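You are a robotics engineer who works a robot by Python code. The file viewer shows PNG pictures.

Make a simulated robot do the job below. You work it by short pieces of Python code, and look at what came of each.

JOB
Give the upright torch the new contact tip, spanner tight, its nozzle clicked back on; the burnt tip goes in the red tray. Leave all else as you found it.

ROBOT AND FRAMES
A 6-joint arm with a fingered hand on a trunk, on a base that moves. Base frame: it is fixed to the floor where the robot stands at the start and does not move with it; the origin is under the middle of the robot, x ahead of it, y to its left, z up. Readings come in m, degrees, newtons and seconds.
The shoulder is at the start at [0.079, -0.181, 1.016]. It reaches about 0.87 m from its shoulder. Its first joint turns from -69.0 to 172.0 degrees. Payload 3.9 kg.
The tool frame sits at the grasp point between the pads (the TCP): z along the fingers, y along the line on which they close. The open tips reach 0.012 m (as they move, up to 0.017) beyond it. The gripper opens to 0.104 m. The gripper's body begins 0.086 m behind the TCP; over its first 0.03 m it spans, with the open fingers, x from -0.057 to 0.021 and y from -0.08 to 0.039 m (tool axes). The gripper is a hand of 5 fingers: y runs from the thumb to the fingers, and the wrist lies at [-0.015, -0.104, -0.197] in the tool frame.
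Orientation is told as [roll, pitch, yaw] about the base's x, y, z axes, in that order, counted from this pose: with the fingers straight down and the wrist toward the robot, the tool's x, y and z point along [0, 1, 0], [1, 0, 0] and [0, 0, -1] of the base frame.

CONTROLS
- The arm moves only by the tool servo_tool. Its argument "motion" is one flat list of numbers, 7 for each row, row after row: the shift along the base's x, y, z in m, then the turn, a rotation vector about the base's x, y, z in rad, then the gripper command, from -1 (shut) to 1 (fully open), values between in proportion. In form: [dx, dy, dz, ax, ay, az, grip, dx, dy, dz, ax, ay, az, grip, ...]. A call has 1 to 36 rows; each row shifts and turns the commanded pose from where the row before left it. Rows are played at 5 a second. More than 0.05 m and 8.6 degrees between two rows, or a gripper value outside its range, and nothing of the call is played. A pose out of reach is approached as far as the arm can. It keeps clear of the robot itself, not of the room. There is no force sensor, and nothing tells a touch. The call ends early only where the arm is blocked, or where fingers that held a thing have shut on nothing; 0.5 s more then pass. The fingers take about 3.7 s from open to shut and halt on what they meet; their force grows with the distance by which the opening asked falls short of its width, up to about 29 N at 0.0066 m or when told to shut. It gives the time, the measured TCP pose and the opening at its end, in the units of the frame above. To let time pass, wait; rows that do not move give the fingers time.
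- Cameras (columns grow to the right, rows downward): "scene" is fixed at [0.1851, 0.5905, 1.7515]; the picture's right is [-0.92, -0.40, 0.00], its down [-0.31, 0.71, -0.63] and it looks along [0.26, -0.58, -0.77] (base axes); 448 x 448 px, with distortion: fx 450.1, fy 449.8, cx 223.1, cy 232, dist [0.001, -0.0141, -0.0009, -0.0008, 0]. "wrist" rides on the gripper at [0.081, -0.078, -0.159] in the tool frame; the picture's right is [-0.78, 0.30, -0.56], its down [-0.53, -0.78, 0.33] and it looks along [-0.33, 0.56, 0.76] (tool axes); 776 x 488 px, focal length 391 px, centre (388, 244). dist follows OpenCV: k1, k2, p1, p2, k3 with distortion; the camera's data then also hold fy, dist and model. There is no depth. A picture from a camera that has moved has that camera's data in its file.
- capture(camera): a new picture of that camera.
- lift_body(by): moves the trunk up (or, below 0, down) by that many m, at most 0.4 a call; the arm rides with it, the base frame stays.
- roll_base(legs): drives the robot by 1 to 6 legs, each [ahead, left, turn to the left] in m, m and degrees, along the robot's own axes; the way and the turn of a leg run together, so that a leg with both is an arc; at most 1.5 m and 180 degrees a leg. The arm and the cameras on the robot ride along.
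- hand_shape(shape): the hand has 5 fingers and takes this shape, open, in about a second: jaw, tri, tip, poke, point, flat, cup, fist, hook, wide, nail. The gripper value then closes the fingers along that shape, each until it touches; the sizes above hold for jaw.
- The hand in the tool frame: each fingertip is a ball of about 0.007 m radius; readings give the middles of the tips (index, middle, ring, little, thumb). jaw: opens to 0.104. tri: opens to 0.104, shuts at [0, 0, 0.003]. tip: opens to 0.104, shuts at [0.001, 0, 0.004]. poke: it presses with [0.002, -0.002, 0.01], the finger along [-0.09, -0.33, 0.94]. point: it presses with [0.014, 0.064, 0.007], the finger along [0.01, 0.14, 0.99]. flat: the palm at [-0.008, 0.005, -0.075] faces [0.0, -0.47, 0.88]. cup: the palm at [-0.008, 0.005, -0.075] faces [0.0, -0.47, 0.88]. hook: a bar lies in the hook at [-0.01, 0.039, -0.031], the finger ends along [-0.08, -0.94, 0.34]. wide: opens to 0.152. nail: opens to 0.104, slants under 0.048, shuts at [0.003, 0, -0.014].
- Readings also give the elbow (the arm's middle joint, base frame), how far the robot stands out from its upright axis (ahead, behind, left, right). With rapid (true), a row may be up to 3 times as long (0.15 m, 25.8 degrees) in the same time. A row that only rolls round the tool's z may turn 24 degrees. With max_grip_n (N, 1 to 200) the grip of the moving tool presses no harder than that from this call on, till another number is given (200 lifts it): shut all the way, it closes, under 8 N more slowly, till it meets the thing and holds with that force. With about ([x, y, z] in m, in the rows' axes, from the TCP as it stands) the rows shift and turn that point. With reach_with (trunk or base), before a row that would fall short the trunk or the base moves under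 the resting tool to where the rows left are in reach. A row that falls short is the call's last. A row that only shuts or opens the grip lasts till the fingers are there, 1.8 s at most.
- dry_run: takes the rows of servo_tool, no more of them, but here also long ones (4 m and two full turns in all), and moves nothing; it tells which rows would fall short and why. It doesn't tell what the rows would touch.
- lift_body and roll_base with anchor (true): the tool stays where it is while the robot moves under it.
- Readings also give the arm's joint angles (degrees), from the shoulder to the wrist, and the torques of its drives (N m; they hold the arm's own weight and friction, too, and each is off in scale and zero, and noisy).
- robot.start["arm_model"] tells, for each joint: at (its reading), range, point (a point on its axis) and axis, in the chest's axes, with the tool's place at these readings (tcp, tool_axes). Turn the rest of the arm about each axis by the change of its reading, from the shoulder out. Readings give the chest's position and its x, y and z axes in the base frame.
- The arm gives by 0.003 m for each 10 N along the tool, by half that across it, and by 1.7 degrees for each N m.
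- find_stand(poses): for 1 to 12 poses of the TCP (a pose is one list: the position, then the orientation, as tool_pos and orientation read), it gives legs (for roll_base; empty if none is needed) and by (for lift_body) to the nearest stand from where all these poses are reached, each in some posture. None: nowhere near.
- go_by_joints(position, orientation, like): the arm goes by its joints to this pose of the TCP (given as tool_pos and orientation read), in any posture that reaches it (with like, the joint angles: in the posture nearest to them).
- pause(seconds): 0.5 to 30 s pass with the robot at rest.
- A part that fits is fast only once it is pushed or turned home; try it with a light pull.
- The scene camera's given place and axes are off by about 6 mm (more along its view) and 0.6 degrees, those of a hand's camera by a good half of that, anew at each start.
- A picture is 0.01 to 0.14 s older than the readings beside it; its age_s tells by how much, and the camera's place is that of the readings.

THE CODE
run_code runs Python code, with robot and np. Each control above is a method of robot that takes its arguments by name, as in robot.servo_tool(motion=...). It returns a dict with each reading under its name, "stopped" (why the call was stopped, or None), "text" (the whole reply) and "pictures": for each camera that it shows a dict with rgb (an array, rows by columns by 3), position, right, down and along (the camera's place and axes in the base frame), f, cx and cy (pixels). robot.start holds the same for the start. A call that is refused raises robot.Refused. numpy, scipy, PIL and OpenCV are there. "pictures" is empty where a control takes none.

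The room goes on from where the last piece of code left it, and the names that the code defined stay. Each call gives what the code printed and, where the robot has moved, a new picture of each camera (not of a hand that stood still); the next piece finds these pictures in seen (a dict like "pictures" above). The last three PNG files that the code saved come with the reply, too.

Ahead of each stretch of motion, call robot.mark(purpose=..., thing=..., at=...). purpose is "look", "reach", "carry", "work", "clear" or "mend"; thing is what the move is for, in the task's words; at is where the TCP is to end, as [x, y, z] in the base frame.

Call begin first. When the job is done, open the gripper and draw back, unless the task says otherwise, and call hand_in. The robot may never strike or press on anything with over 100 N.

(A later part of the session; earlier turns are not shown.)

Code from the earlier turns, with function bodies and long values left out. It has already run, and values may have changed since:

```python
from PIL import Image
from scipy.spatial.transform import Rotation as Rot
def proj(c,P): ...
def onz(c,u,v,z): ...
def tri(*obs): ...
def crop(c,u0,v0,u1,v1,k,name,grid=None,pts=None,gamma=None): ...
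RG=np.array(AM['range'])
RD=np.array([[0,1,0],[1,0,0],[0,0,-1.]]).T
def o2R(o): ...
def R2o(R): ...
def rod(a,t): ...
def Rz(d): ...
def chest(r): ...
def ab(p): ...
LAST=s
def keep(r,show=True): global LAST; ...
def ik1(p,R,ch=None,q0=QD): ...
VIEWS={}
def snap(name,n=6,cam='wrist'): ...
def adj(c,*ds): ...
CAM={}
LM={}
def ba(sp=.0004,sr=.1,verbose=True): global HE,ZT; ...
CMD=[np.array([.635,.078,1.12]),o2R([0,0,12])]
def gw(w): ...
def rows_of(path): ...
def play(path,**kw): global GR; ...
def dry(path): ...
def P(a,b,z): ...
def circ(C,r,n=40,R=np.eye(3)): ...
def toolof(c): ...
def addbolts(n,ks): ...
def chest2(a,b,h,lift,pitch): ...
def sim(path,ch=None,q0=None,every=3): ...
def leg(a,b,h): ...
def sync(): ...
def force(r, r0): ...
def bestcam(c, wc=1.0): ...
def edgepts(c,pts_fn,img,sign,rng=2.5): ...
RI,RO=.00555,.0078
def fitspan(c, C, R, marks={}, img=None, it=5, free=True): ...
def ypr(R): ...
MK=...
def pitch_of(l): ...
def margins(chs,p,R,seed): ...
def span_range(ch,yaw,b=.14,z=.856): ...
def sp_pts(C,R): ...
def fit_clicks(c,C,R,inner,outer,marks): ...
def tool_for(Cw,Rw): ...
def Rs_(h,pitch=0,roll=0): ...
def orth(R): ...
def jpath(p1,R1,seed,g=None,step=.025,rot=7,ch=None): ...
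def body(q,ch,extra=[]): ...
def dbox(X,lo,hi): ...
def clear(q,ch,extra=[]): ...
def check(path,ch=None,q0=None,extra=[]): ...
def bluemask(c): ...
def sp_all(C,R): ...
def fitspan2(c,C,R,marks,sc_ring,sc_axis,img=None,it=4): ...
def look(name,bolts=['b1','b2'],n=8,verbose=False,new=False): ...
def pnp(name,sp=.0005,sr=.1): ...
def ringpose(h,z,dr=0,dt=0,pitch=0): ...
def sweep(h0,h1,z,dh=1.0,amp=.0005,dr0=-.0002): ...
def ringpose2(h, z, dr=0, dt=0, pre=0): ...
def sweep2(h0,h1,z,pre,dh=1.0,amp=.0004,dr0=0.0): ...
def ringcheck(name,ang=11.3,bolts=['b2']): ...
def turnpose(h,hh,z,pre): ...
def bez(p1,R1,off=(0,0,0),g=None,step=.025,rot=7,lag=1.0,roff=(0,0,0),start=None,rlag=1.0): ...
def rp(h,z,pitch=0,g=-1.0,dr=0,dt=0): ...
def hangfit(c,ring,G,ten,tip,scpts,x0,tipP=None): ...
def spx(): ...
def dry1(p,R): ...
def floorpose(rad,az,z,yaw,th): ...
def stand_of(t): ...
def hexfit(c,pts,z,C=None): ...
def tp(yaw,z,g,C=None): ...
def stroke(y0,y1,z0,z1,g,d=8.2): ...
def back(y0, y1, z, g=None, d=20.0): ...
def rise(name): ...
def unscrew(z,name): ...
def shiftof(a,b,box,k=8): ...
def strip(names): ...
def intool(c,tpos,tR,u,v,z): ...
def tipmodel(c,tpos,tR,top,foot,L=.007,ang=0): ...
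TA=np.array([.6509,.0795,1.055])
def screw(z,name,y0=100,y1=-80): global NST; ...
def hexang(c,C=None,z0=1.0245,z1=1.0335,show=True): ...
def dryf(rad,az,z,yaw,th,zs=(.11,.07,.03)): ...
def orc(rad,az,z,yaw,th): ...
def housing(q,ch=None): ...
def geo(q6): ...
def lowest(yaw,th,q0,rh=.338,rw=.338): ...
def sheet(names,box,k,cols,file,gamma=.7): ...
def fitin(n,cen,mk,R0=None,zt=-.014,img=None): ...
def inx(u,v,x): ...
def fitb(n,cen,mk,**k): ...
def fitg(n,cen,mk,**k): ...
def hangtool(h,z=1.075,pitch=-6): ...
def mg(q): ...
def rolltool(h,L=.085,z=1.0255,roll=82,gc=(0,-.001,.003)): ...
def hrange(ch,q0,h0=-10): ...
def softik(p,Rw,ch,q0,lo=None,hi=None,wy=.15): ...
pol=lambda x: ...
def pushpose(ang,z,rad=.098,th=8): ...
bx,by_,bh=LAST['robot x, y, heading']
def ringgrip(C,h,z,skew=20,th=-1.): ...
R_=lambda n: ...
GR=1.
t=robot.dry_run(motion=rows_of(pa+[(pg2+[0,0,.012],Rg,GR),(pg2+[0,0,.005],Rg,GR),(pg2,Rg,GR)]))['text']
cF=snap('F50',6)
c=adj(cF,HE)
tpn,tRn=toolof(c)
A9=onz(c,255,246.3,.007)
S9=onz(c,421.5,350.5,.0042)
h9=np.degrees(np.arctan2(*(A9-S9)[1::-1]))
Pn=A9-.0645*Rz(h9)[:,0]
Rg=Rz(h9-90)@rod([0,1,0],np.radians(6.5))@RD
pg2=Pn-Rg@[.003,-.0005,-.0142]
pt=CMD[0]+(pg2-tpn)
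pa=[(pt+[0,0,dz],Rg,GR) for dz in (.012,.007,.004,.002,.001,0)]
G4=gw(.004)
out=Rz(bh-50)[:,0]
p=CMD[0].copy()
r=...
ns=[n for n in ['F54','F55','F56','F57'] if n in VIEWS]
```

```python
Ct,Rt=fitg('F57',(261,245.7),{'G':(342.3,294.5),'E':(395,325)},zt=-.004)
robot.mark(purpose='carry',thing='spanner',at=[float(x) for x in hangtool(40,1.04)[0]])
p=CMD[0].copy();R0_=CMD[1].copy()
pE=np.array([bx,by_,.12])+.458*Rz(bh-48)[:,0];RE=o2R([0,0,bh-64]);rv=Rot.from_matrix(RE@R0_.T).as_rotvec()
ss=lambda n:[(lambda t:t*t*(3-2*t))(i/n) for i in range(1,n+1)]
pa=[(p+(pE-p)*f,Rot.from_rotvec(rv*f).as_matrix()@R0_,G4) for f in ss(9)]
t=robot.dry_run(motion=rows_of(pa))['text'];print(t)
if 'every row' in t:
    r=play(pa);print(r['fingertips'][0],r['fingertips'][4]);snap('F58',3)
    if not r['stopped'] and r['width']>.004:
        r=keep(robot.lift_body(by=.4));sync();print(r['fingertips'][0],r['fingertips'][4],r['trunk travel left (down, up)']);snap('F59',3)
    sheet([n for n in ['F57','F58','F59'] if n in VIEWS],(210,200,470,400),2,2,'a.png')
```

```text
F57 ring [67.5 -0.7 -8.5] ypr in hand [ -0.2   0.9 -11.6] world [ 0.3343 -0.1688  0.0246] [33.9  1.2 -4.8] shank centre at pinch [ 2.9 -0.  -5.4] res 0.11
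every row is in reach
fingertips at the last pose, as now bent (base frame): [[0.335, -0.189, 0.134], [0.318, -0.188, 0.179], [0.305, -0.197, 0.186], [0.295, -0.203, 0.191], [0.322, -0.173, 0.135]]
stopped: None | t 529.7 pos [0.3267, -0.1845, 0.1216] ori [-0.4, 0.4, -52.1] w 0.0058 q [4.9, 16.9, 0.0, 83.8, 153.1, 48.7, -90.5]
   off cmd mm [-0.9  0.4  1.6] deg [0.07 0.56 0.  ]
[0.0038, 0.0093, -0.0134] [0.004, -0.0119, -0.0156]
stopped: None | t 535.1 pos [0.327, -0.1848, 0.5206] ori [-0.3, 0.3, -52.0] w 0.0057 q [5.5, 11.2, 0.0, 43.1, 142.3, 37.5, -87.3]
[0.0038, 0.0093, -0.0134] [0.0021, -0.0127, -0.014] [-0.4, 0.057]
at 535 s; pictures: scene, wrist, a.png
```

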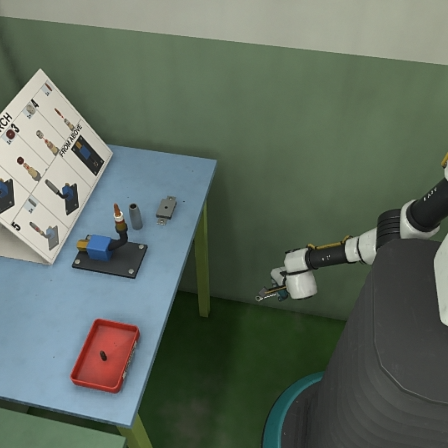

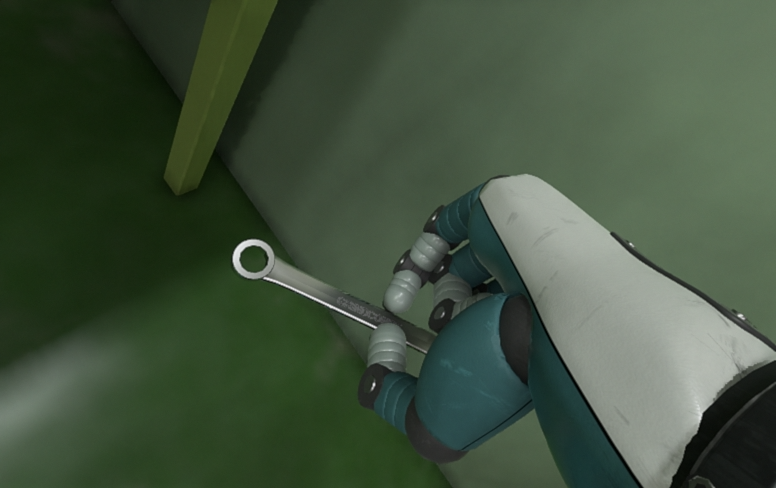

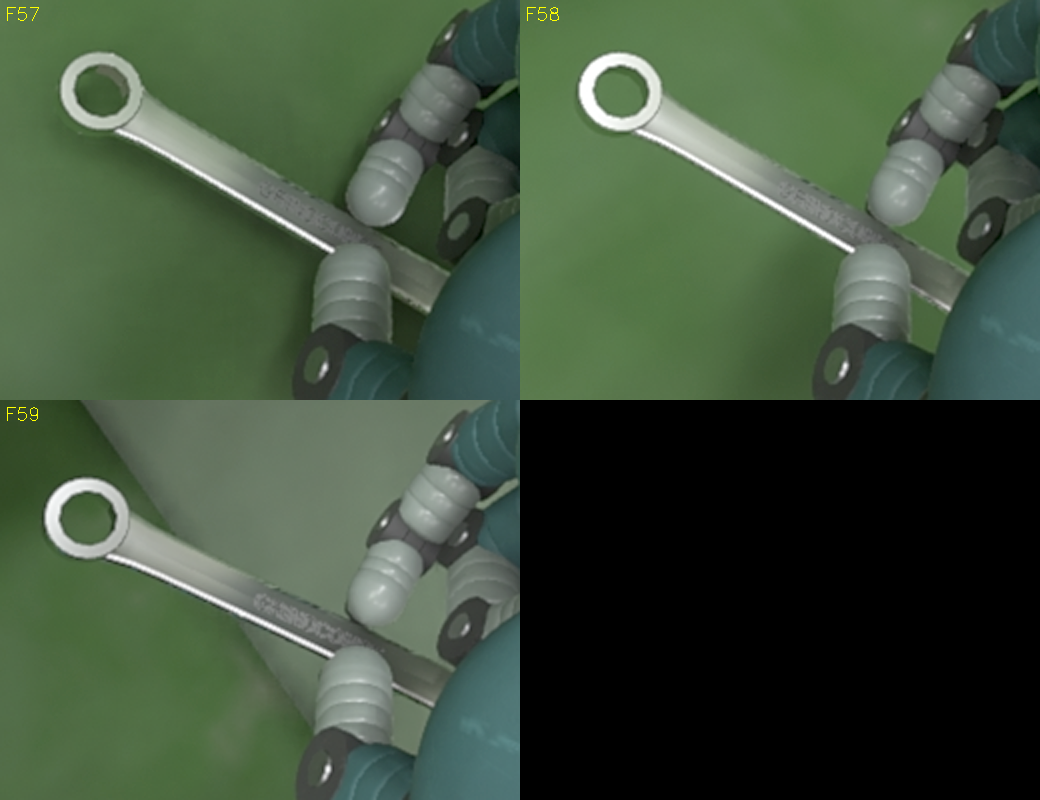

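```python
print(MK, list(LM.keys()))
c=snap('n0');Image.fromarray(c['rgb']).save('a.png')
s=snap('s0',cam='scene');crop(s,0,0,448,448,2,'b.png')
```

```text
{'G': array([-0.0409, -0.0003, -0.0028]), 'ten': array([-0.0995, -0.0001, -0.0032]), 'E': array([-0.0714, -0.0004, -0.003 ])} ['k1', 'k2', 'k3', 'k4', 'k5', 'k6', 'b1', 'b2', 'b3', 'top', 'cn', 'bd', 'k7', 'b4', 'k8', 'k9', 'k10', 'k11', 'k12', 'k13', 'k14', 'k16', 'h1', 'k17', 's_ring', 's_ten', 'k30', 'k31', 'tip0', 'k32', 'k33', 'new']
at 535 s; pictures: a.png, b.png
```

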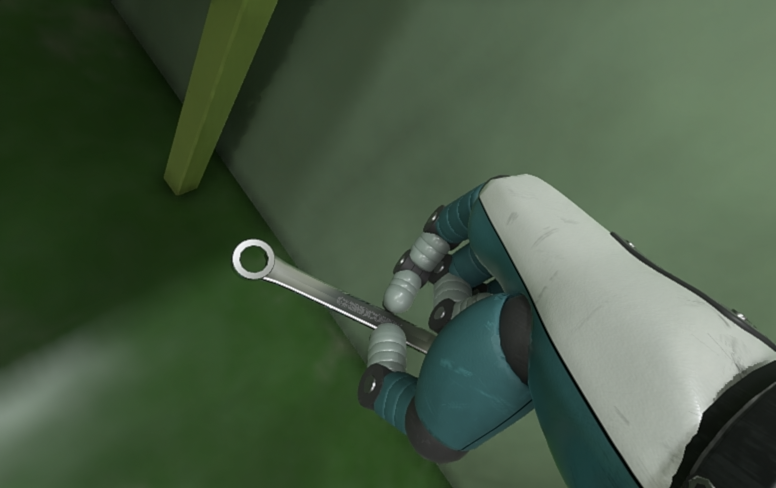

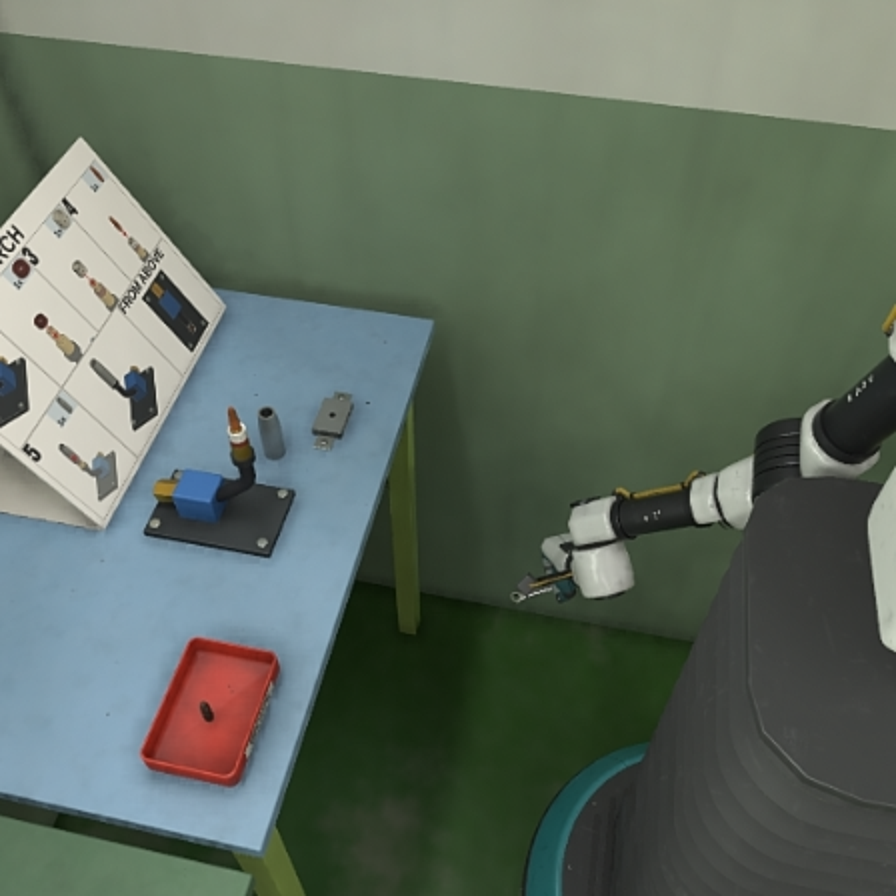

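```python
crop(VIEWS['n0'],220,225,450,375,5,'a.png',grid=10)
ch=chest(LAST);q=np.array(LAST['joint angles'],float)
print(ab(CMD[0]),ab(TA))
for lift in [0,.04]:
    ch2=(ch[0]+[0,0,lift],ch[1]);q=np.array(LAST['joint angles'],float)
    print('lift',lift)
    for p,Rw in [(P(.34,-.21,.58),None),(P(.39,-.17,.65),None),(P(.41,-.15,.8),None),(P(.43,-.13,.92),None),(P(.47,-.12,1.0),None),(P(.52,-.11,1.06),None),hangtool(40,1.075,0),hangtool(40,1.029,0)]:
        Rw=o2R([0,0,-51]) if Rw is None else Rw
        q,R,ok=softik(p,Rw,ch2,q);print(np.round(p,3),q.round(0),R2o(R),ok)
```

```text
[ 0.2814 -0.2487  0.5206] [ 0.6532 -0.0576  1.055 ]
lift 0
[ 0.376 -0.135  0.58 ] [  5.   9.   0.  59. 148.  50. -99.] [  0.0001  -0.0003 -51.0008] True
[ 0.417 -0.085  0.65 ] [   6.    5.    0.   73.  149.   64. -106.] [  0.  -0. -51.] True
[ 0.432 -0.061  0.8  ] [   5.    5.    0.  101.  152.   88. -120.] [  0.001    0.0008 -50.9998] True
[ 0.448 -0.038  0.92 ] [  13.    4.    0.  115.  154.  105. -133.] [  0.9853   1.4095 -46.7294] True
[ 0.485 -0.02   1.   ] [  25.    4.    0.  114.  156.  112. -142.] [  2.2089   1.3289 -41.1262] True
[0.532 0.001 1.06 ] [  32.    4.    0.  113.  157.  112. -118.] [ 21.749    3.446  -58.7794] False
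[0.601 0.033 1.071] [  32.    4.    0.  113.  157.  112. -118.] [ 21.7487   3.4458 -58.779 ] False
[0.601 0.033 1.025] [  32.    4.    0.  113.  157.  112. -118.] [ 21.7487   3.4458 -58.779 ] False
lift 0.04
[ 0.376 -0.135  0.58 ] [ 14.   7.   0.  38. 139.  40. -88.] [ -0.0001  -0.0006 -50.9983] True
[ 0.417 -0.085  0.65 ] [  10.    5.    0.   60.  146.   56. -101.] [  0.0003   0.0001 -50.9993] True
[ 0.432 -0.061  0.8  ] [   5.    4.    0.   94.  151.   82. -117.] [  0.       0.0003 -51.0001] True
[ 0.448 -0.038  0.92 ] [  11.    4.    0.  110.  155.   98. -130.] [  1.0903   1.5678 -46.2949] True
[ 0.485 -0.02   1.   ] [  22.    4.    0.  110.  157.  107. -138.] [  2.0131   2.4549 -42.5073] True
[0.532 0.001 1.06 ] [  32.    4.    0.  106.  157.  112. -117.] [ 15.5029   5.8757 -59.7754] False
[0.601 0.033 1.071] [  32.    4.    0.  106.  157.  112. -117.] [ 15.5029   5.8757 -59.7754] False
[0.601 0.033 1.025] [  32.    4.    0.  106.  157.  112. -117.] [ 15.5029   5.8757 -59.7754] False
at 535 s; pictures: a.png
```

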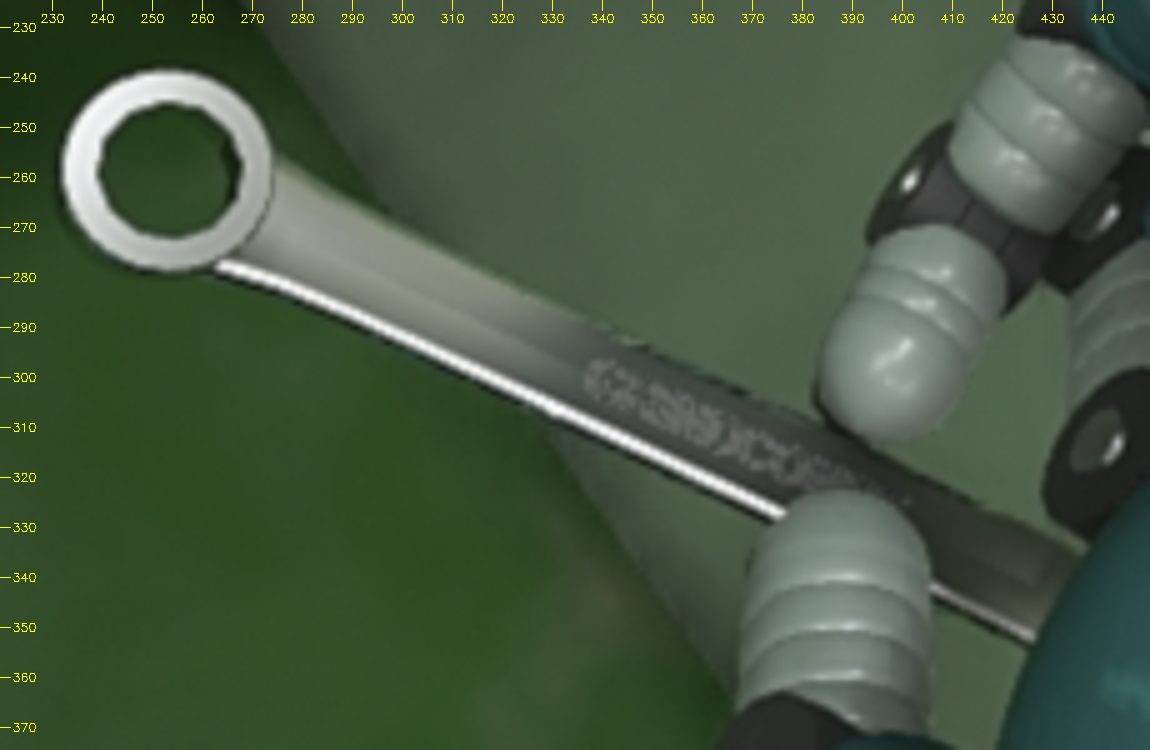

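```python
print(RG)
SF=[20,10,0,105,150,105,-135];SN=[20,10,0,105,-30,-105,45]
for lift in [0,.04,.057]:
  for (a,b,h) in [(-.029,.09,12),(-.06,.09,12),(-.029,.15,12),(-.029,.2,24),(.0325,.2,24),(-.029,.09,24),(-.029,.09,0)]:
    c2=chest2(a,b,h,lift-.037,.6)
    out=[]
    for z in [1.068,1.029]:
        p,R=hangtool(40,z,0)
        for s in (SF,SN):
            q,e=ik1(p,R,c2,s);out.append((q.round(0).astype(int).tolist(),e))
    print(lift,(a,b,h),c2[0].round(3));[print('    ',o) for o in out]
```

```text
[[ -66.  170.]
 [ -23.  147.]
 [   0.    0.]
 [   2.  144.]
 [-164.  164.]
 [-115.  115.]
 [-172.  172.]]
0 (-0.029, 0.09, 12) [-0.071  0.076  1.298]
     ([52, -4, 0, 79, 142, 108, -134], np.float64(0.0))
     ([53, -16, 0, 62, -45, -99, 60], np.float64(0.0))
     ([48, -4, 0, 78, 143, 104, -131], np.float64(0.0))
     ([50, -15, 0, 60, -45, -95, 62], np.float64(0.0))
0 (-0.06, 0.09, 12) [-0.102  0.069  1.298]
     ([58, -4, 0, 67, 144, 103, -130], np.float64(0.0))
     ([59, -14, 0, 50, -42, -95, 64], np.float64(0.0001))
     ([55, -4, 0, 65, 145, 99, -128], np.float64(0.0))
     ([56, -14, 0, 48, -43, -91, 67], np.float64(0.0001))
0 (-0.029, 0.15, 12) [-0.084  0.134  1.298]
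     ([51, 4, 0, 80, 150, 107, -136], np.float64(0.0002))
     ([52, -9, 0, 65, -40, -98, 56], np.float64(0.0))
     ([48, 4, 0, 78, 151, 103, -133], np.float64(0.0001))
     ([49, -9, 0, 63, -40, -94, 58], np.float64(0.0))
0 (-0.029, 0.2, 24) [-0.092  0.178  1.298]
     ([44, 30, 0, 87, 163, 113, -129], np.float64(0.174))
     ([45, 13, 0, 79, -25, -106, 55], np.float64(0.0))
     ([40, 29, 0, 86, 163, 108, -126], np.float64(0.1897))
     ([41, 12, 0, 78, -25, -102, 58], np.float64(0.0))
0 (0.0325, 0.2, 24) [-0.032  0.191  1.298]
     ([36, 36, 0, 104, 163, 114, -126], np.float64(0.4173))
     ([36, 14, 0, 96, -24, -114, 54], np.float64(0.015))
     ([31, 36, 0, 102, 163, 114, -122], np.float64(0.3797))
     ([31, 14, 0, 95, -24, -110, 57], np.float64(0.0))
0 (-0.029, 0.09, 24) [-0.07   0.071  1.298]
     ([46, 13, 0, 89, 152, 114, -131], np.float64(0.0621))
     ([47, -2, 0, 75, -39, -107, 59], np.float64(0.0002))
     ([43, 12, 0, 88, 154, 112, -127], np.float64(0.0))
     ([44, -2, 0, 74, -38, -103, 62], np.float64(0.0002))
0 (-0.029, 0.09, 0) [-0.072  0.081  1.298]
     ([57, -18, 0, 66, 137, 100, -133], np.float64(0.0))
     ([59, -22, 0, 47, -48, -92, 63], np.float64(0.2406))
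     ([54, -17, 0, 64, 138, 96, -131], np.float64(0.0))
     ([56, -22, 0, 45, -49, -88, 66], np.float64(0.2224))
0.04 (-0.029, 0.09, 12) [-0.071  0.076  1.338]
     ([48, -4, 0, 78, 143, 104, -131], np.float64(0.0))
     ([50, -15, 0, 60, -45, -95, 62], np.float64(0.0))
     ([45, -4, 0, 75, 144, 99, -128], np.float64(0.0))
     ([47, -15, 0, 58, -45, -90, 66], np.float64(0.0))
0.04 (-0.06, 0.09, 12) [-0.102  0.069  1.338]
     ([54, -4, 0, 65, 145, 99, -128], np.float64(0.0))
     ([56, -14, 0, 48, -43, -91, 67], np.float64(0.0001))
     ([52, -4, 0, 62, 145, 95, -125], np.float64(0.0))
     ([54, -14, 0, 45, -43, -86, 70], np.float64(0.0001))
0.04 (-0.029, 0.15, 12) [-0.084  0.134  1.338]
     ([48, 4, 0, 78, 151, 103, -133], np.float64(0.0001))
     ([49, -9, 0, 63, -40, -94, 58], np.float64(0.0))
     ([45, 4, 0, 76, 151, 98, -130], np.float64(0.0001))
     ([46, -8, 0, 61, -39, -90, 61], np.float64(0.0))
0.04 (-0.029, 0.2, 24) [-0.092  0.178  1.338]
     ([40, 29, 0, 86, 163, 108, -126], np.float64(0.1899))
     ([41, 12, 0, 78, -25, -102, 58], np.float64(0.0))
     ([37, 28, 0, 84, 163, 104, -124], np.float64(0.191))
     ([38, 12, 0, 76, -24, -97, 61], np.float64(0.0))
0.04 (0.0325, 0.2, 24) [-0.032  0.191  1.338]
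     ([31, 36, 0, 102, 163, 114, -122], np.float64(0.3788))
     ([31, 14, 0, 95, -24, -110, 57], np.float64(0.0))
     ([27, 34, 0, 100, 163, 112, -119], np.float64(0.3538))
     ([27, 13, 0, 93, -23, -105, 60], np.float64(0.0))
0.04 (-0.029, 0.09, 24) [-0.07   0.071  1.338]
     ([43, 12, 0, 88, 154, 112, -127], np.float64(0.0))
     ([44, -2, 0, 74, -38, -103, 62], np.float64(0.0002))
     ([40, 12, 0, 85, 154, 108, -124], np.float64(0.0))
     ([40, -2, 0, 72, -38, -98, 65], np.float64(0.0002))
0.04 (-0.029, 0.09, 0) [-0.072  0.081  1.338]
     ([54, -17, 0, 64, 138, 96, -131], np.float64(0.0))
     ([56, -22, 0, 45, -49, -87, 66], np.float64(0.2218))
     ([52, -17, 0, 61, 138, 91, -128], np.float64(0.0))
     ([54, -22, 0, 41, -50, -83, 69], np.float64(0.191))
0.057 (-0.029, 0.09, 12) [-0.071  0.076  1.355]
     ([47, -4, 0, 77, 144, 102, -130], np.float64(0.0))
     ([48, -15, 0, 59, -45, -93, 64], np.float64(0.0))
     ([44, -4, 0, 74, 144, 97, -127], np.float64(0.0))
     ([46, -15, 0, 56, -45, -88, 67], np.float64(0.0))
0.057 (-0.06, 0.09, 12) [-0.102  0.069  1.355]
     ([53, -4, 0, 64, 145, 97, -126], np.float64(0.0))
     ([55, -14, 0, 47, -43, -89, 68], np.float64(0.0001))
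     ([51, -3, 0, 61, 145, 93, -123], np.float64(0.0))
     ([53, -13, 0, 43, -43, -84, 72], np.float64(0.0002))
0.057 (-0.029, 0.15, 12) [-0.084  0.134  1.355]
     ([47, 4, 0, 77, 151, 101, -132], np.float64(0.0001))
     ([48, -9, 0, 62, -40, -92, 60], np.float64(0.0))
     ([44, 4, 0, 74, 151, 96, -129], np.float64(0.0001))
     ([45, -8, 0, 59, -39, -88, 63], np.float64(0.0))
0.057 (-0.029, 0.2, 24) [-0.092  0.178  1.355]
     ([39, 29, 0, 85, 163, 106, -125], np.float64(0.192))
     ([39, 12, 0, 77, -24, -100, 60], np.float64(0.0))
     ([36, 28, 0, 82, 163, 101, -122], np.float64(0.1875))
     ([36, 12, 0, 74, -24, -95, 63], np.float64(0.0))
0.057 (0.0325, 0.2, 24) [-0.032  0.191  1.355]
     ([29, 35, 0, 101, 163, 114, -120], np.float64(0.3651))
     ([29, 13, 0, 94, -24, -108, 58], np.float64(0.0))
     ([26, 34, 0, 99, 163, 110, -118], np.float64(0.344))
     ([26, 13, 0, 92, -23, -103, 62], np.float64(0.0))
0.057 (-0.029, 0.09, 24) [-0.07   0.071  1.355]
     ([41, 12, 0, 87, 154, 110, -126], np.float64(0.0))
     ([42, -2, 0, 73, -38, -101, 63], np.float64(0.0001))
     ([38, 12, 0, 84, 155, 106, -123], np.float64(0.0))
     ([39, -2, 0, 71, -37, -96, 66], np.float64(0.0002))
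0.057 (-0.029, 0.09, 0) [-0.072  0.081  1.355]
     ([53, -17, 0, 63, 138, 94, -130], np.float64(0.0))
     ([54, -22, 0, 43, -49, -86, 67], np.float64(0.2099))
     ([51, -17, 0, 59, 138, 89, -126], np.float64(0.0))
     ([53, -22, 0, 39, -50, -81, 71], np.float64(0.1738))
at 535 s; pictures: none, as the robot has not moved
```

```python
from scipy.interpolate import CubicSpline
ch=chest(LAST)
pend,Rend=hangtool(40,1.085,0);print(ab(pend))
pend=pend-.012*Rz(40)[:,0]
W=np.array([CMD[0],P(.355,-.215,.63),P(.405,-.185,.78),P(.44,-.165,.9),P(.505,-.14,1.015),pend])
s=np.r_[0,np.cumsum(np.linalg.norm(np.diff(W,axis=0),axis=1))];cs=CubicSpline(s/s[-1],W,bc_type='natural');print(s[-1])
n=36
t=np.arange(1,n+1)/n
v=np.minimum(1,np.minimum(t/.2,(1-t+1/n)/.2));fr=np.cumsum(v)/v.sum()
q=np.array(LAST['joint angles'],float);path=[]
R0_=CMD[1];rv=Rot.from_matrix(Rend@R0_.T).as_rotvec()
for f in fr:
    p=cs(f);Rw=Rot.from_rotvec(rv*f).as_matrix()@R0_
    q,e=ik1(p,Rw,ch,q)
    print(np.round(ab(p),3),q.round(0),e)
    path.append((p,Rw,G4))
dry(path)
```

```text
[ 0.5946 -0.0921  1.081 ]
0.6693046200235562
[ 0.283 -0.248  0.523] [  6.  11.   0.  42. 142.  37. -88.] 0.0002
[ 0.287 -0.246  0.528] [  6.  11.   0.  44. 144.  38. -89.] 0.0
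[ 0.293 -0.244  0.535] [  5.  11.   0.  47. 145.  40. -91.] 0.0
[ 0.3   -0.241  0.545] [  4.  11.   0.  51. 147.  42. -93.] 0.0
[ 0.309 -0.237  0.557] [  3.  11.   0.  55. 149.  45. -95.] 0.0
[ 0.319 -0.232  0.572] [  3.  11.   0.  59. 151.  48. -98.] 0.0
[ 0.331 -0.226  0.589] [   2.   11.    0.   63.  152.   52. -100.] 0.0
[ 0.343 -0.221  0.608] [   2.   11.    0.   68.  153.   56. -102.] 0.0
[ 0.353 -0.216  0.627] [   2.   11.    0.   72.  154.   59. -105.] 0.0
[ 0.363 -0.211  0.646] [   2.   11.    0.   76.  155.   63. -107.] 0.0
[ 0.371 -0.206  0.667] [   2.   11.    0.   80.  156.   66. -108.] 0.0
[ 0.379 -0.202  0.687] [   2.   11.    0.   84.  157.   70. -110.] 0.0
[ 0.386 -0.198  0.708] [   2.   11.    0.   87.  157.   73. -112.] 0.0
[ 0.392 -0.194  0.73 ] [   3.   11.    0.   91.  158.   77. -114.] 0.0
[ 0.398 -0.19   0.751] [   4.   11.    0.   94.  158.   80. -115.] 0.0
[ 0.403 -0.186  0.773] [   4.   11.    0.   97.  158.   84. -117.] 0.0
[ 0.409 -0.182  0.795] [   6.   11.    0.  100.  158.   87. -119.] 0.0
[ 0.414 -0.179  0.816] [   7.   10.    0.  102.  158.   91. -120.] 0.0
[ 0.42  -0.175  0.837] [   8.   10.    0.  104.  158.   94. -122.] 0.0
[ 0.426 -0.172  0.859] [  10.   10.    0.  106.  157.   97. -124.] 0.0
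[ 0.433 -0.168  0.88 ] [  12.    9.    0.  108.  156.  100. -126.] 0.0
[ 0.44  -0.165  0.901] [  15.    9.    0.  109.  156.  103. -128.] 0.0
[ 0.449 -0.162  0.922] [  18.    8.    0.  109.  155.  106. -130.] 0.0
[ 0.458 -0.158  0.942] [  20.    7.    0.  109.  154.  108. -132.] 0.0
[ 0.468 -0.155  0.962] [  24.    6.    0.  109.  152.  110. -134.] 0.0
[ 0.48  -0.151  0.981] [  27.    5.    0.  108.  151.  112. -136.] 0.0
[ 0.492 -0.146  0.999] [  30.    4.    0.  106.  149.  113. -137.] 0.0
[ 0.506 -0.14   1.016] [  34.    3.    0.  104.  148.  113. -138.] 0.0
[ 0.521 -0.132  1.031] [  37.    1.    0.  101.  146.  113. -139.] 0.0
[ 0.536 -0.125  1.045] [  41.   -0.    0.   97.  144.  113. -139.] 0.0
[ 0.549 -0.117  1.055] [  44.   -2.    0.   94.  143.  113. -139.] 0.0
[ 0.561 -0.111  1.064] [  46.   -2.    0.   90.  142.  112. -138.] 0.0
[ 0.57  -0.106  1.071] [  48.   -3.    0.   88.  142.  112. -138.] 0.0
[ 0.577 -0.102  1.076] [  50.   -4.    0.   85.  142.  111. -137.] 0.0
[ 0.582 -0.099  1.079] [  51.   -4.    0.   84.  142.  111. -137.] 0.0
[ 0.584 -0.098  1.081] [  52.   -4.    0.   83.  142.  111. -137.] 0.0001
every row is in reach
fingertips at the last pose, as now bent (base frame): [[0.6, 0.022, 1.095], [0.583, 0.022, 1.14], [0.569, 0.013, 1.147], [0.56, 0.006, 1.152], [0.584, 0.037, 1.095]]
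at 535 s; pictures: scene, wrist
```

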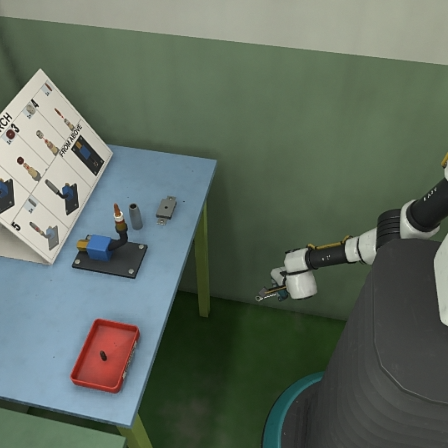

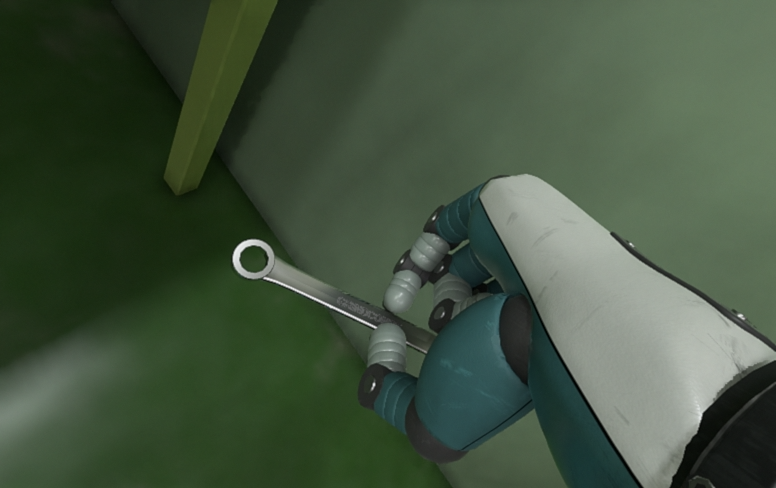

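```python
for k in [24,28,32,35]:
    p,Rw,_=path[k]
    for (pi,ro) in [(0,0),(-4,0),(0,6),(0,12),(0,-6)]:
        R=Rs_(39,pi,ro)@Rs_(39).T@Rw
        print(k,(pi,ro),*ik1(p,R,ch,[35,3,0,100,148,110,-138]))
```

```text
24 (0, 0) [  23.5    6.3    0.   108.7  152.3  110.  -133.8] 0.0
24 (-4, 0) [  21.8    8.3    0.   110.7  156.6  108.2 -129.9] 0.0
24 (0, 6) [  26.1   10.4    0.   105.4  161.6  113.7 -130.8] 0.0
24 (0, 12) [  28.5   14.1    0.   101.9  163.   114.  -128.1] 0.1914
24 (0, -6) [  20.8    1.8    0.   111.2  143.2  104.9 -136.2] 0.0
28 (0, 0) [  37.1    1.1    0.   100.6  145.8  113.4 -138.9] 0.0
28 (-4, 0) [  35.4    2.6    0.   103.1  149.8  112.1 -135.7] 0.0
28 (0, 6) [  39.7    4.8    0.    97.1  154.5  114.  -136. ] 0.076
28 (0, 12) [  42.2    8.2    0.    93.   163.   114.  -132.9] 0.1372
28 (0, -6) [  34.4   -3.     0.   103.4  137.4  108.3 -141.2] 0.0001
32 (0, 0) [  48.3   -3.2    0.    87.5  142.1  111.7 -137.9] 0.0
32 (-4, 0) [  46.3   -2.1    0.    90.9  145.2  110.5 -135.6] 0.0
32 (0, 6) [  50.9    0.1    0.    83.8  150.1  114.  -135.5] 0.0231
32 (0, 12) [  53.4    3.2    0.    79.4  158.2  114.  -132.9] 0.0744
32 (0, -6) [  45.6   -6.6    0.    90.5  134.2  107.4 -139.8] 0.0
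35 (0, 0) [  51.6   -4.1    0.    82.9  141.6  110.9 -136.9] 0.0
35 (-4, 0) [  49.5   -3.1    0.    86.6  144.5  109.7 -134.8] 0.0
35 (0, 6) [  54.2   -0.9    0.    79.1  149.5  113.9 -134.6] 0.0
35 (0, 12) [  56.7    2.     0.    74.5  157.3  114.  -132.2] 0.0422
35 (0, -6) [  48.9   -7.4    0.    86.1  133.9  106.8 -138.6] 0.0
at 535 s; pictures: none, as the robot has not moved
```

```python
robot.mark(purpose='carry',thing='spanner',at=[float(x) for x in pend])
r=keep(robot.lift_body(by=.04));sync()
print(r['trunk travel left (down, up)'],r['chest position'])
if r['width']>.0045:
    ch=chest(LAST)
    W=np.array([CMD[0],P(.35,-.217,.655),P(.402,-.187,.785),P(.44,-.165,.9),P(.505,-.14,1.015),pend])
    s=np.r_[0,np.cumsum(np.linalg.norm(np.diff(W,axis=0),axis=1))];cs=CubicSpline(s/s[-1],W,bc_type='natural')
    R0_=CMD[1];rv=Rot.from_matrix(Rend@R0_.T).as_rotvec()
    path=[(cs(f),Rot.from_rotvec(rv*f).as_matrix()@R0_,G4) for f in fr]
    check(path)
    tx=robot.dry_run(motion=rows_of(path))['text'];print(tx[:60])
    if tx.startswith('every row'): play(path)
```

```text
stopped: None | t 536.2 pos [0.3273, -0.1841, 0.5608] ori [-0.3, 0.3, -52.0] w 0.0057 q [5.4, 11.2, 0.0, 42.6, 142.2, 37.5, -87.3]
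[-0.44, 0.017] [-0.0725, 0.0721, 1.3368]
rows 36 ik 0.0001 margin [68. 19. 39.  7.  6. 36.] {'torch': 0.062, 'block': 0.177, 'noz': 0.166, 'tray': 0.209, 'table': 0.068, 'wall': 0.212, 'board': 0.314}
every row is in reach
fingertips at the last pose, as now be
stopped: None | t 544.3 pos [0.592, 0.0255, 1.0801] ori [0.2, -0.2, -50.1] w 0.0059 q [47.2, -4.3, 0.0, 82.7, 142.0, 107.1, -134.2]
   off cmd mm [ 0.5 -0.3 -0.9] deg [-0.02 -0.28 -0.1 ]
at 544 s; pictures: scene, wrist
```

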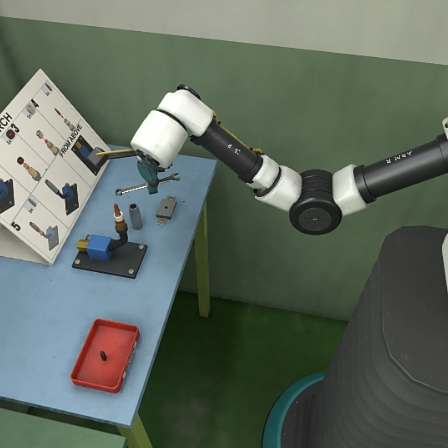

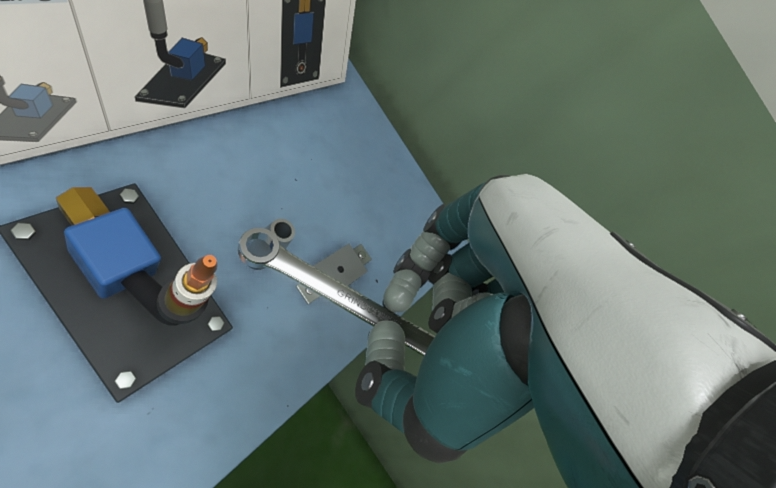

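```python
cc,tpos,tR=look('u1',bolts=['b1','b2','b3','b4'])
print(R2o(tR),proj(cc,np.array([TA[0],TA[1],1.0535])))
crop(cc,165,215,395,345,5,'a.png',grid=10)
s=snap('s1',n=10,cam='scene');crop(s,100,150,200,230,10,'b.png',grid=10)
print(hexang(cc))
```

```text
u1 10 res 0.25 tool-cmd [ 0.3  0.2 -0.4]
[  0.1899  -0.2329 -50.0388] [210.5926 261.1324]
(37.0, np.float64(51.5), np.float64(27.5))
at 544 s; pictures: a.png, b.png
```

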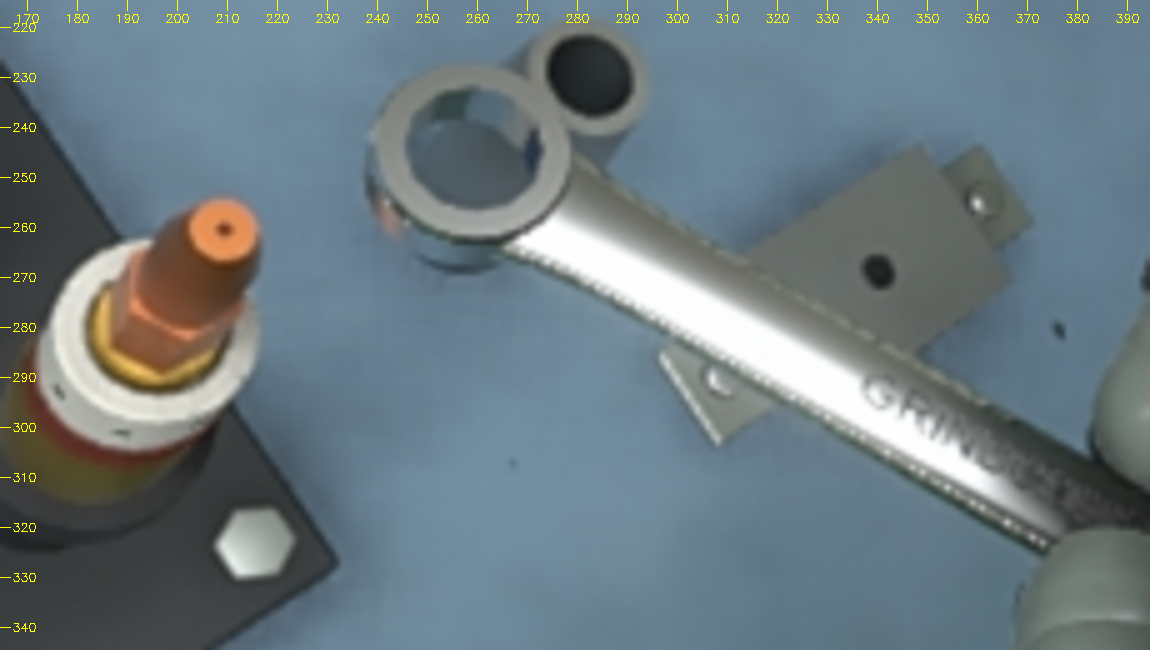

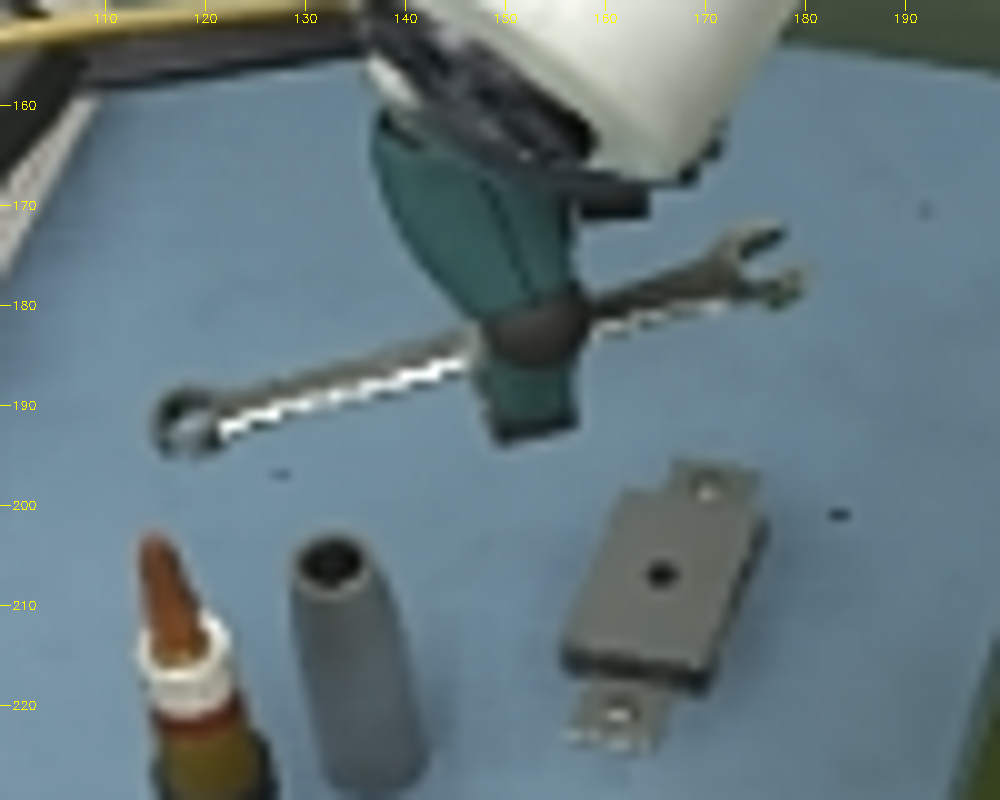

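```python
print(RI,RO)
Ct,Rt=fitin('u1',(259.3,244.6),{'G':(341,292)},zt=-.0085)
def showfit(cc,C,R,box,k=6,f='a.png'):
    pts=np.vstack([proj(cc,circ(C,RI,36,R)),proj(cc,circ(C,RO,48,R)),proj(cc,circ(C-R[:,2]*.0073,RO,48,R)),proj(cc,circ(C-R[:,2]*.0073,RI,24,R))])
    crop(cc,*box,k,f,grid=10,pts=pts)
Cw=tpos+tR@Ct;Rw=tR@Rt
showfit(cc,Cw,Rw,(225,215,300,280),12)
print(Cw,ypr(Rw),proj(CAM['S'],Cw),proj(CAM['S'],Cw+Rw@[-.125,0,-.004]),proj(CAM['S'],np.array([TA[0],TA[1],1.0535])))
print(onz(cc,209.3,260,1.0535))
```

```text
0.00555 0.0078
u1 ring [67.3  2.9 -0.8] ypr in hand [-2.7  8.9 -5.2] world [0.6452 0.0675 1.0825] [37.3  8.6 -5.4] shank centre at pinch [ 2.3  0.3 -6.7] res 0.17
[0.6454 0.067  1.0817] [37.2  8.7 -5.5] [118.1298 191.0757] [176.6282 176.0791] [115.0272 203.6423]
[0.6516 0.0798 1.0535]
at 544 s; pictures: a.png
```

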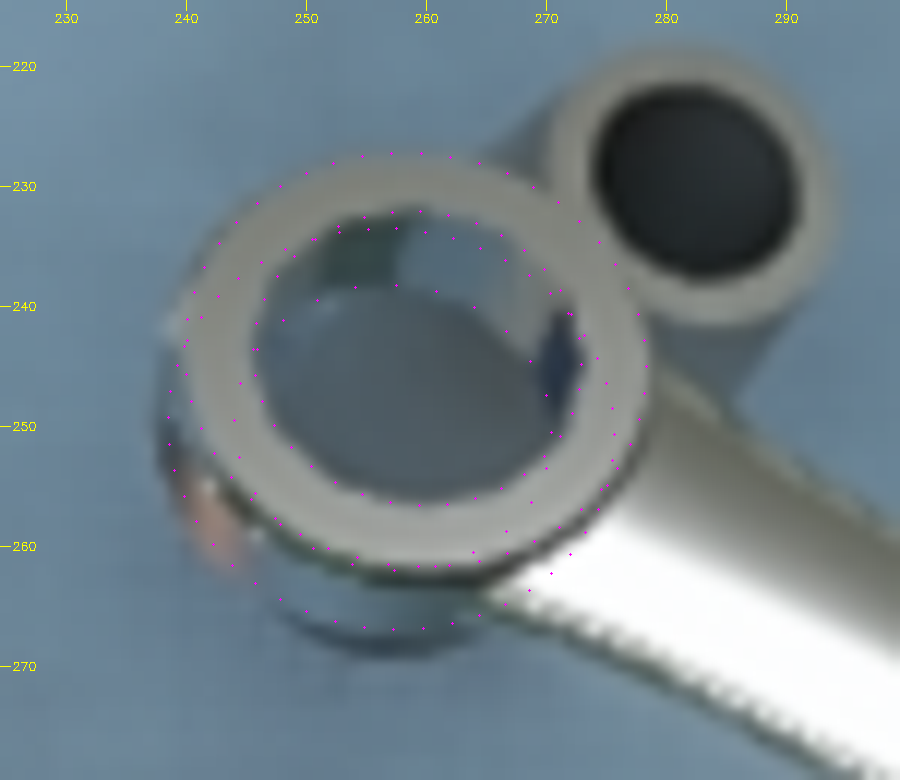

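```python
TB=np.array([.6513,.0798])
def ringtool(z,h,pitch,roll=0,Ct_=None,Rt_=None):
    Ct_=Ct if Ct_ is None else Ct_;Rt_=Rt if Rt_ is None else Rt_
    R=Rs_(h,pitch,roll)@Rt_.T
    return np.array([TB[0],TB[1],z])-R@Ct_,R
p1,R1=ringtool(1.0645,38.5,2,-4)
p1c=p1-(tpos-CMD[0]);R1c=R1@tR.T@CMD[1]
print(p1c,R2o(R1c))
def sm(p1,R1,n,g,start=None):
    p0,R0=start or CMD;rv=Rot.from_matrix(R1@R0.T).as_rotvec()
    return [(p0+(p1-p0)*f,Rot.from_rotvec(rv*f).as_matrix()@R0,g) for f in ss(n)]
path=sm(p1c,R1c,7,G4);check(path)
robot.mark(purpose='carry',thing='spanner ring onto the new contact tip',at=[float(x) for x in p1c-[0,0,.034]])
play(path)
cc,tpos,tR=look('u2',bolts=['b1','b2','b3','b4'])
crop(cc,190,200,395,345,5,'a.png',grid=10)
s=snap('s2',n=10,cam='scene');crop(s,100,160,200,230,10,'b.png',grid=10)
```

```text
[0.5987 0.038  1.056 ] [  6.7162   1.1462 -48.7959]
rows 7 ik 0.0003 margin [110.  19.  61.  15.   8.  38.] {'torch': 0.042, 'block': 0.151, 'noz': 0.154, 'tray': 0.261, 'table': 0.194, 'wall': 0.361, 'board': 0.295}
stopped: None | t 546.2 pos [0.5974, 0.0369, 1.0549] ori [6.9, 1.2, -48.7] w 0.0058 q [43.3, -3.0, 0.0, 84.1, 148.8, 101.2, -128.7]
   off cmd mm [-1.3 -1.1 -1.1] deg [ 0.16 -0.1   0.09]
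u2 9 res 0.28 tool-cmd [-0.9  1.  -1.2]
at 546 s; pictures: scene, wrist, a.png, b.png
```

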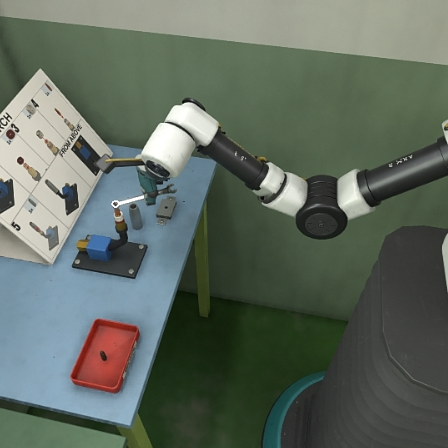

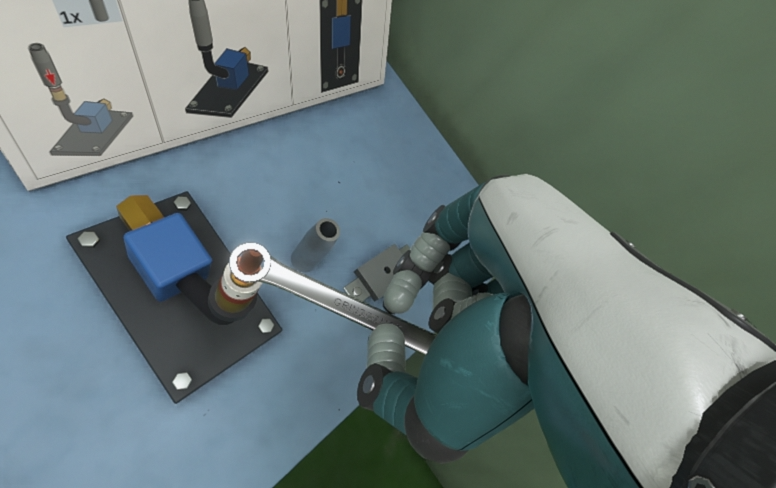

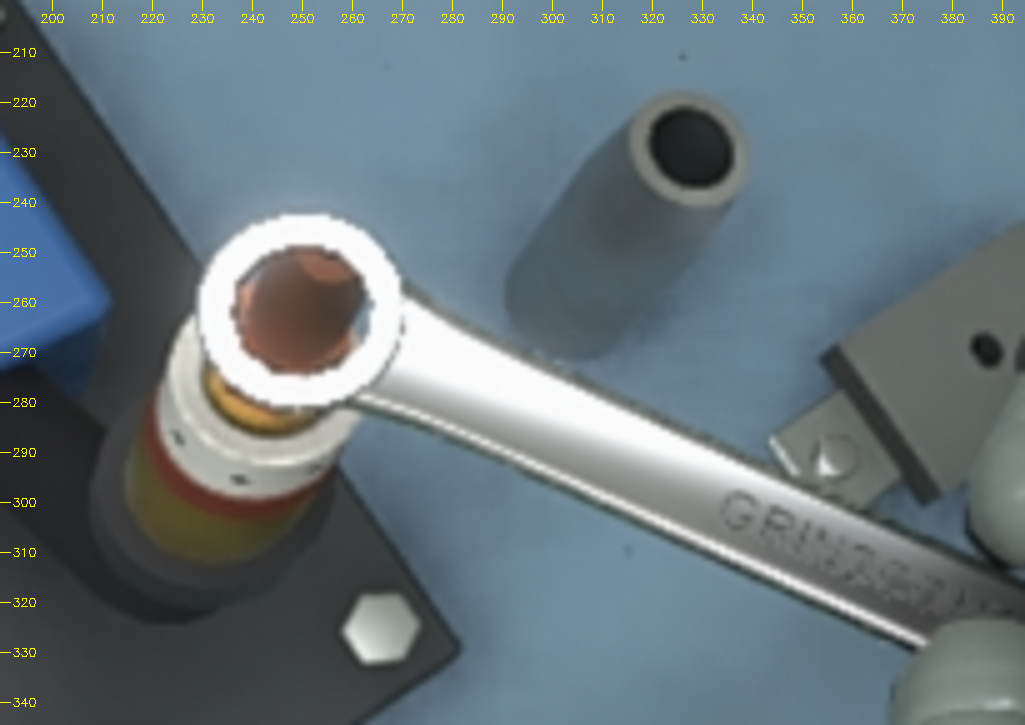

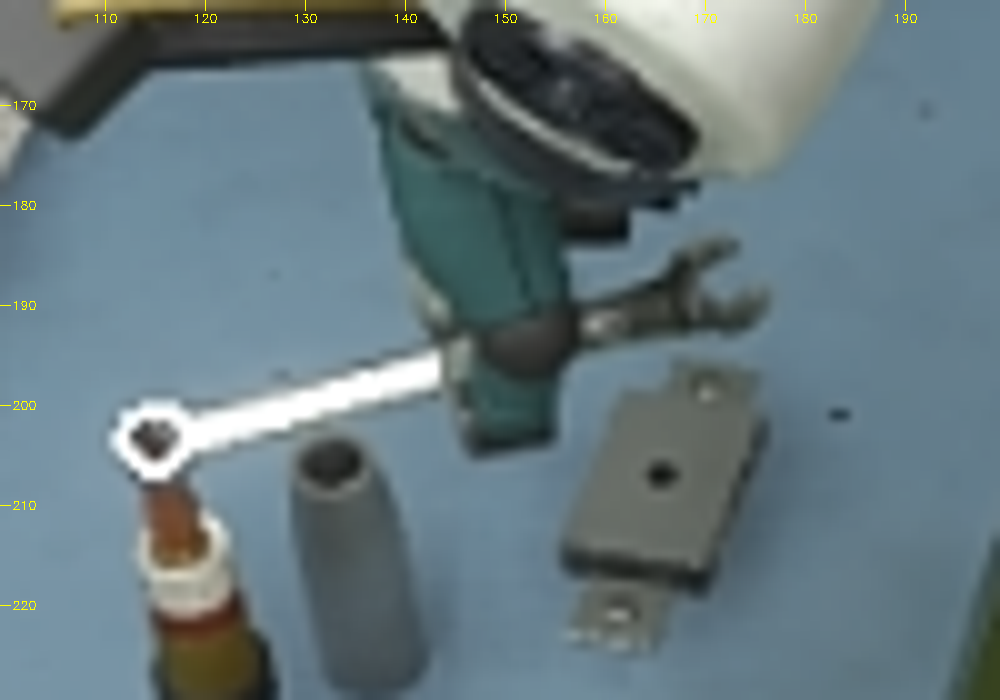

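```python
print(tri((cc,249.7,261.3),(CAM['S'],114.4,202.9)))
Ct2,Rt2=fitg('u2',(249.7,261.3),{'G':(337,301.5)},zt=-.002)
Cw=tpos+tR@Ct2;Rw=tR@Rt2;print(Cw,ypr(Rw),proj(CAM['S'],Cw),proj(CAM['S'],Cw+Rw@[-.125,0,-.004]))
print(proj(cc,np.array([*TB,1.0535])),onz(cc,255,250,1.0535))
showfit(cc,Cw,Rw,(215,230,290,300),12)
```

```text
(array([0.6429, 0.0889, 1.0684]), [0.0004, 0.0004])
u2 ring [67.  -5.9 -0.6] ypr in hand [  2.1   7.4 -23.5] world [0.6445 0.0872 1.063 ] [ 43.5   0.5 -22.6] shank centre at pinch [ 2.6 -1.8 -5.1] res 0.18
[0.6439 0.0872 1.0636] [ 43.5   0.5 -22.6] [115.0603 203.7879] [172.9315 189.7764]
[256.1079 249.6375] [0.6513 0.0803 1.0535]
at 546 s; pictures: a.png
```

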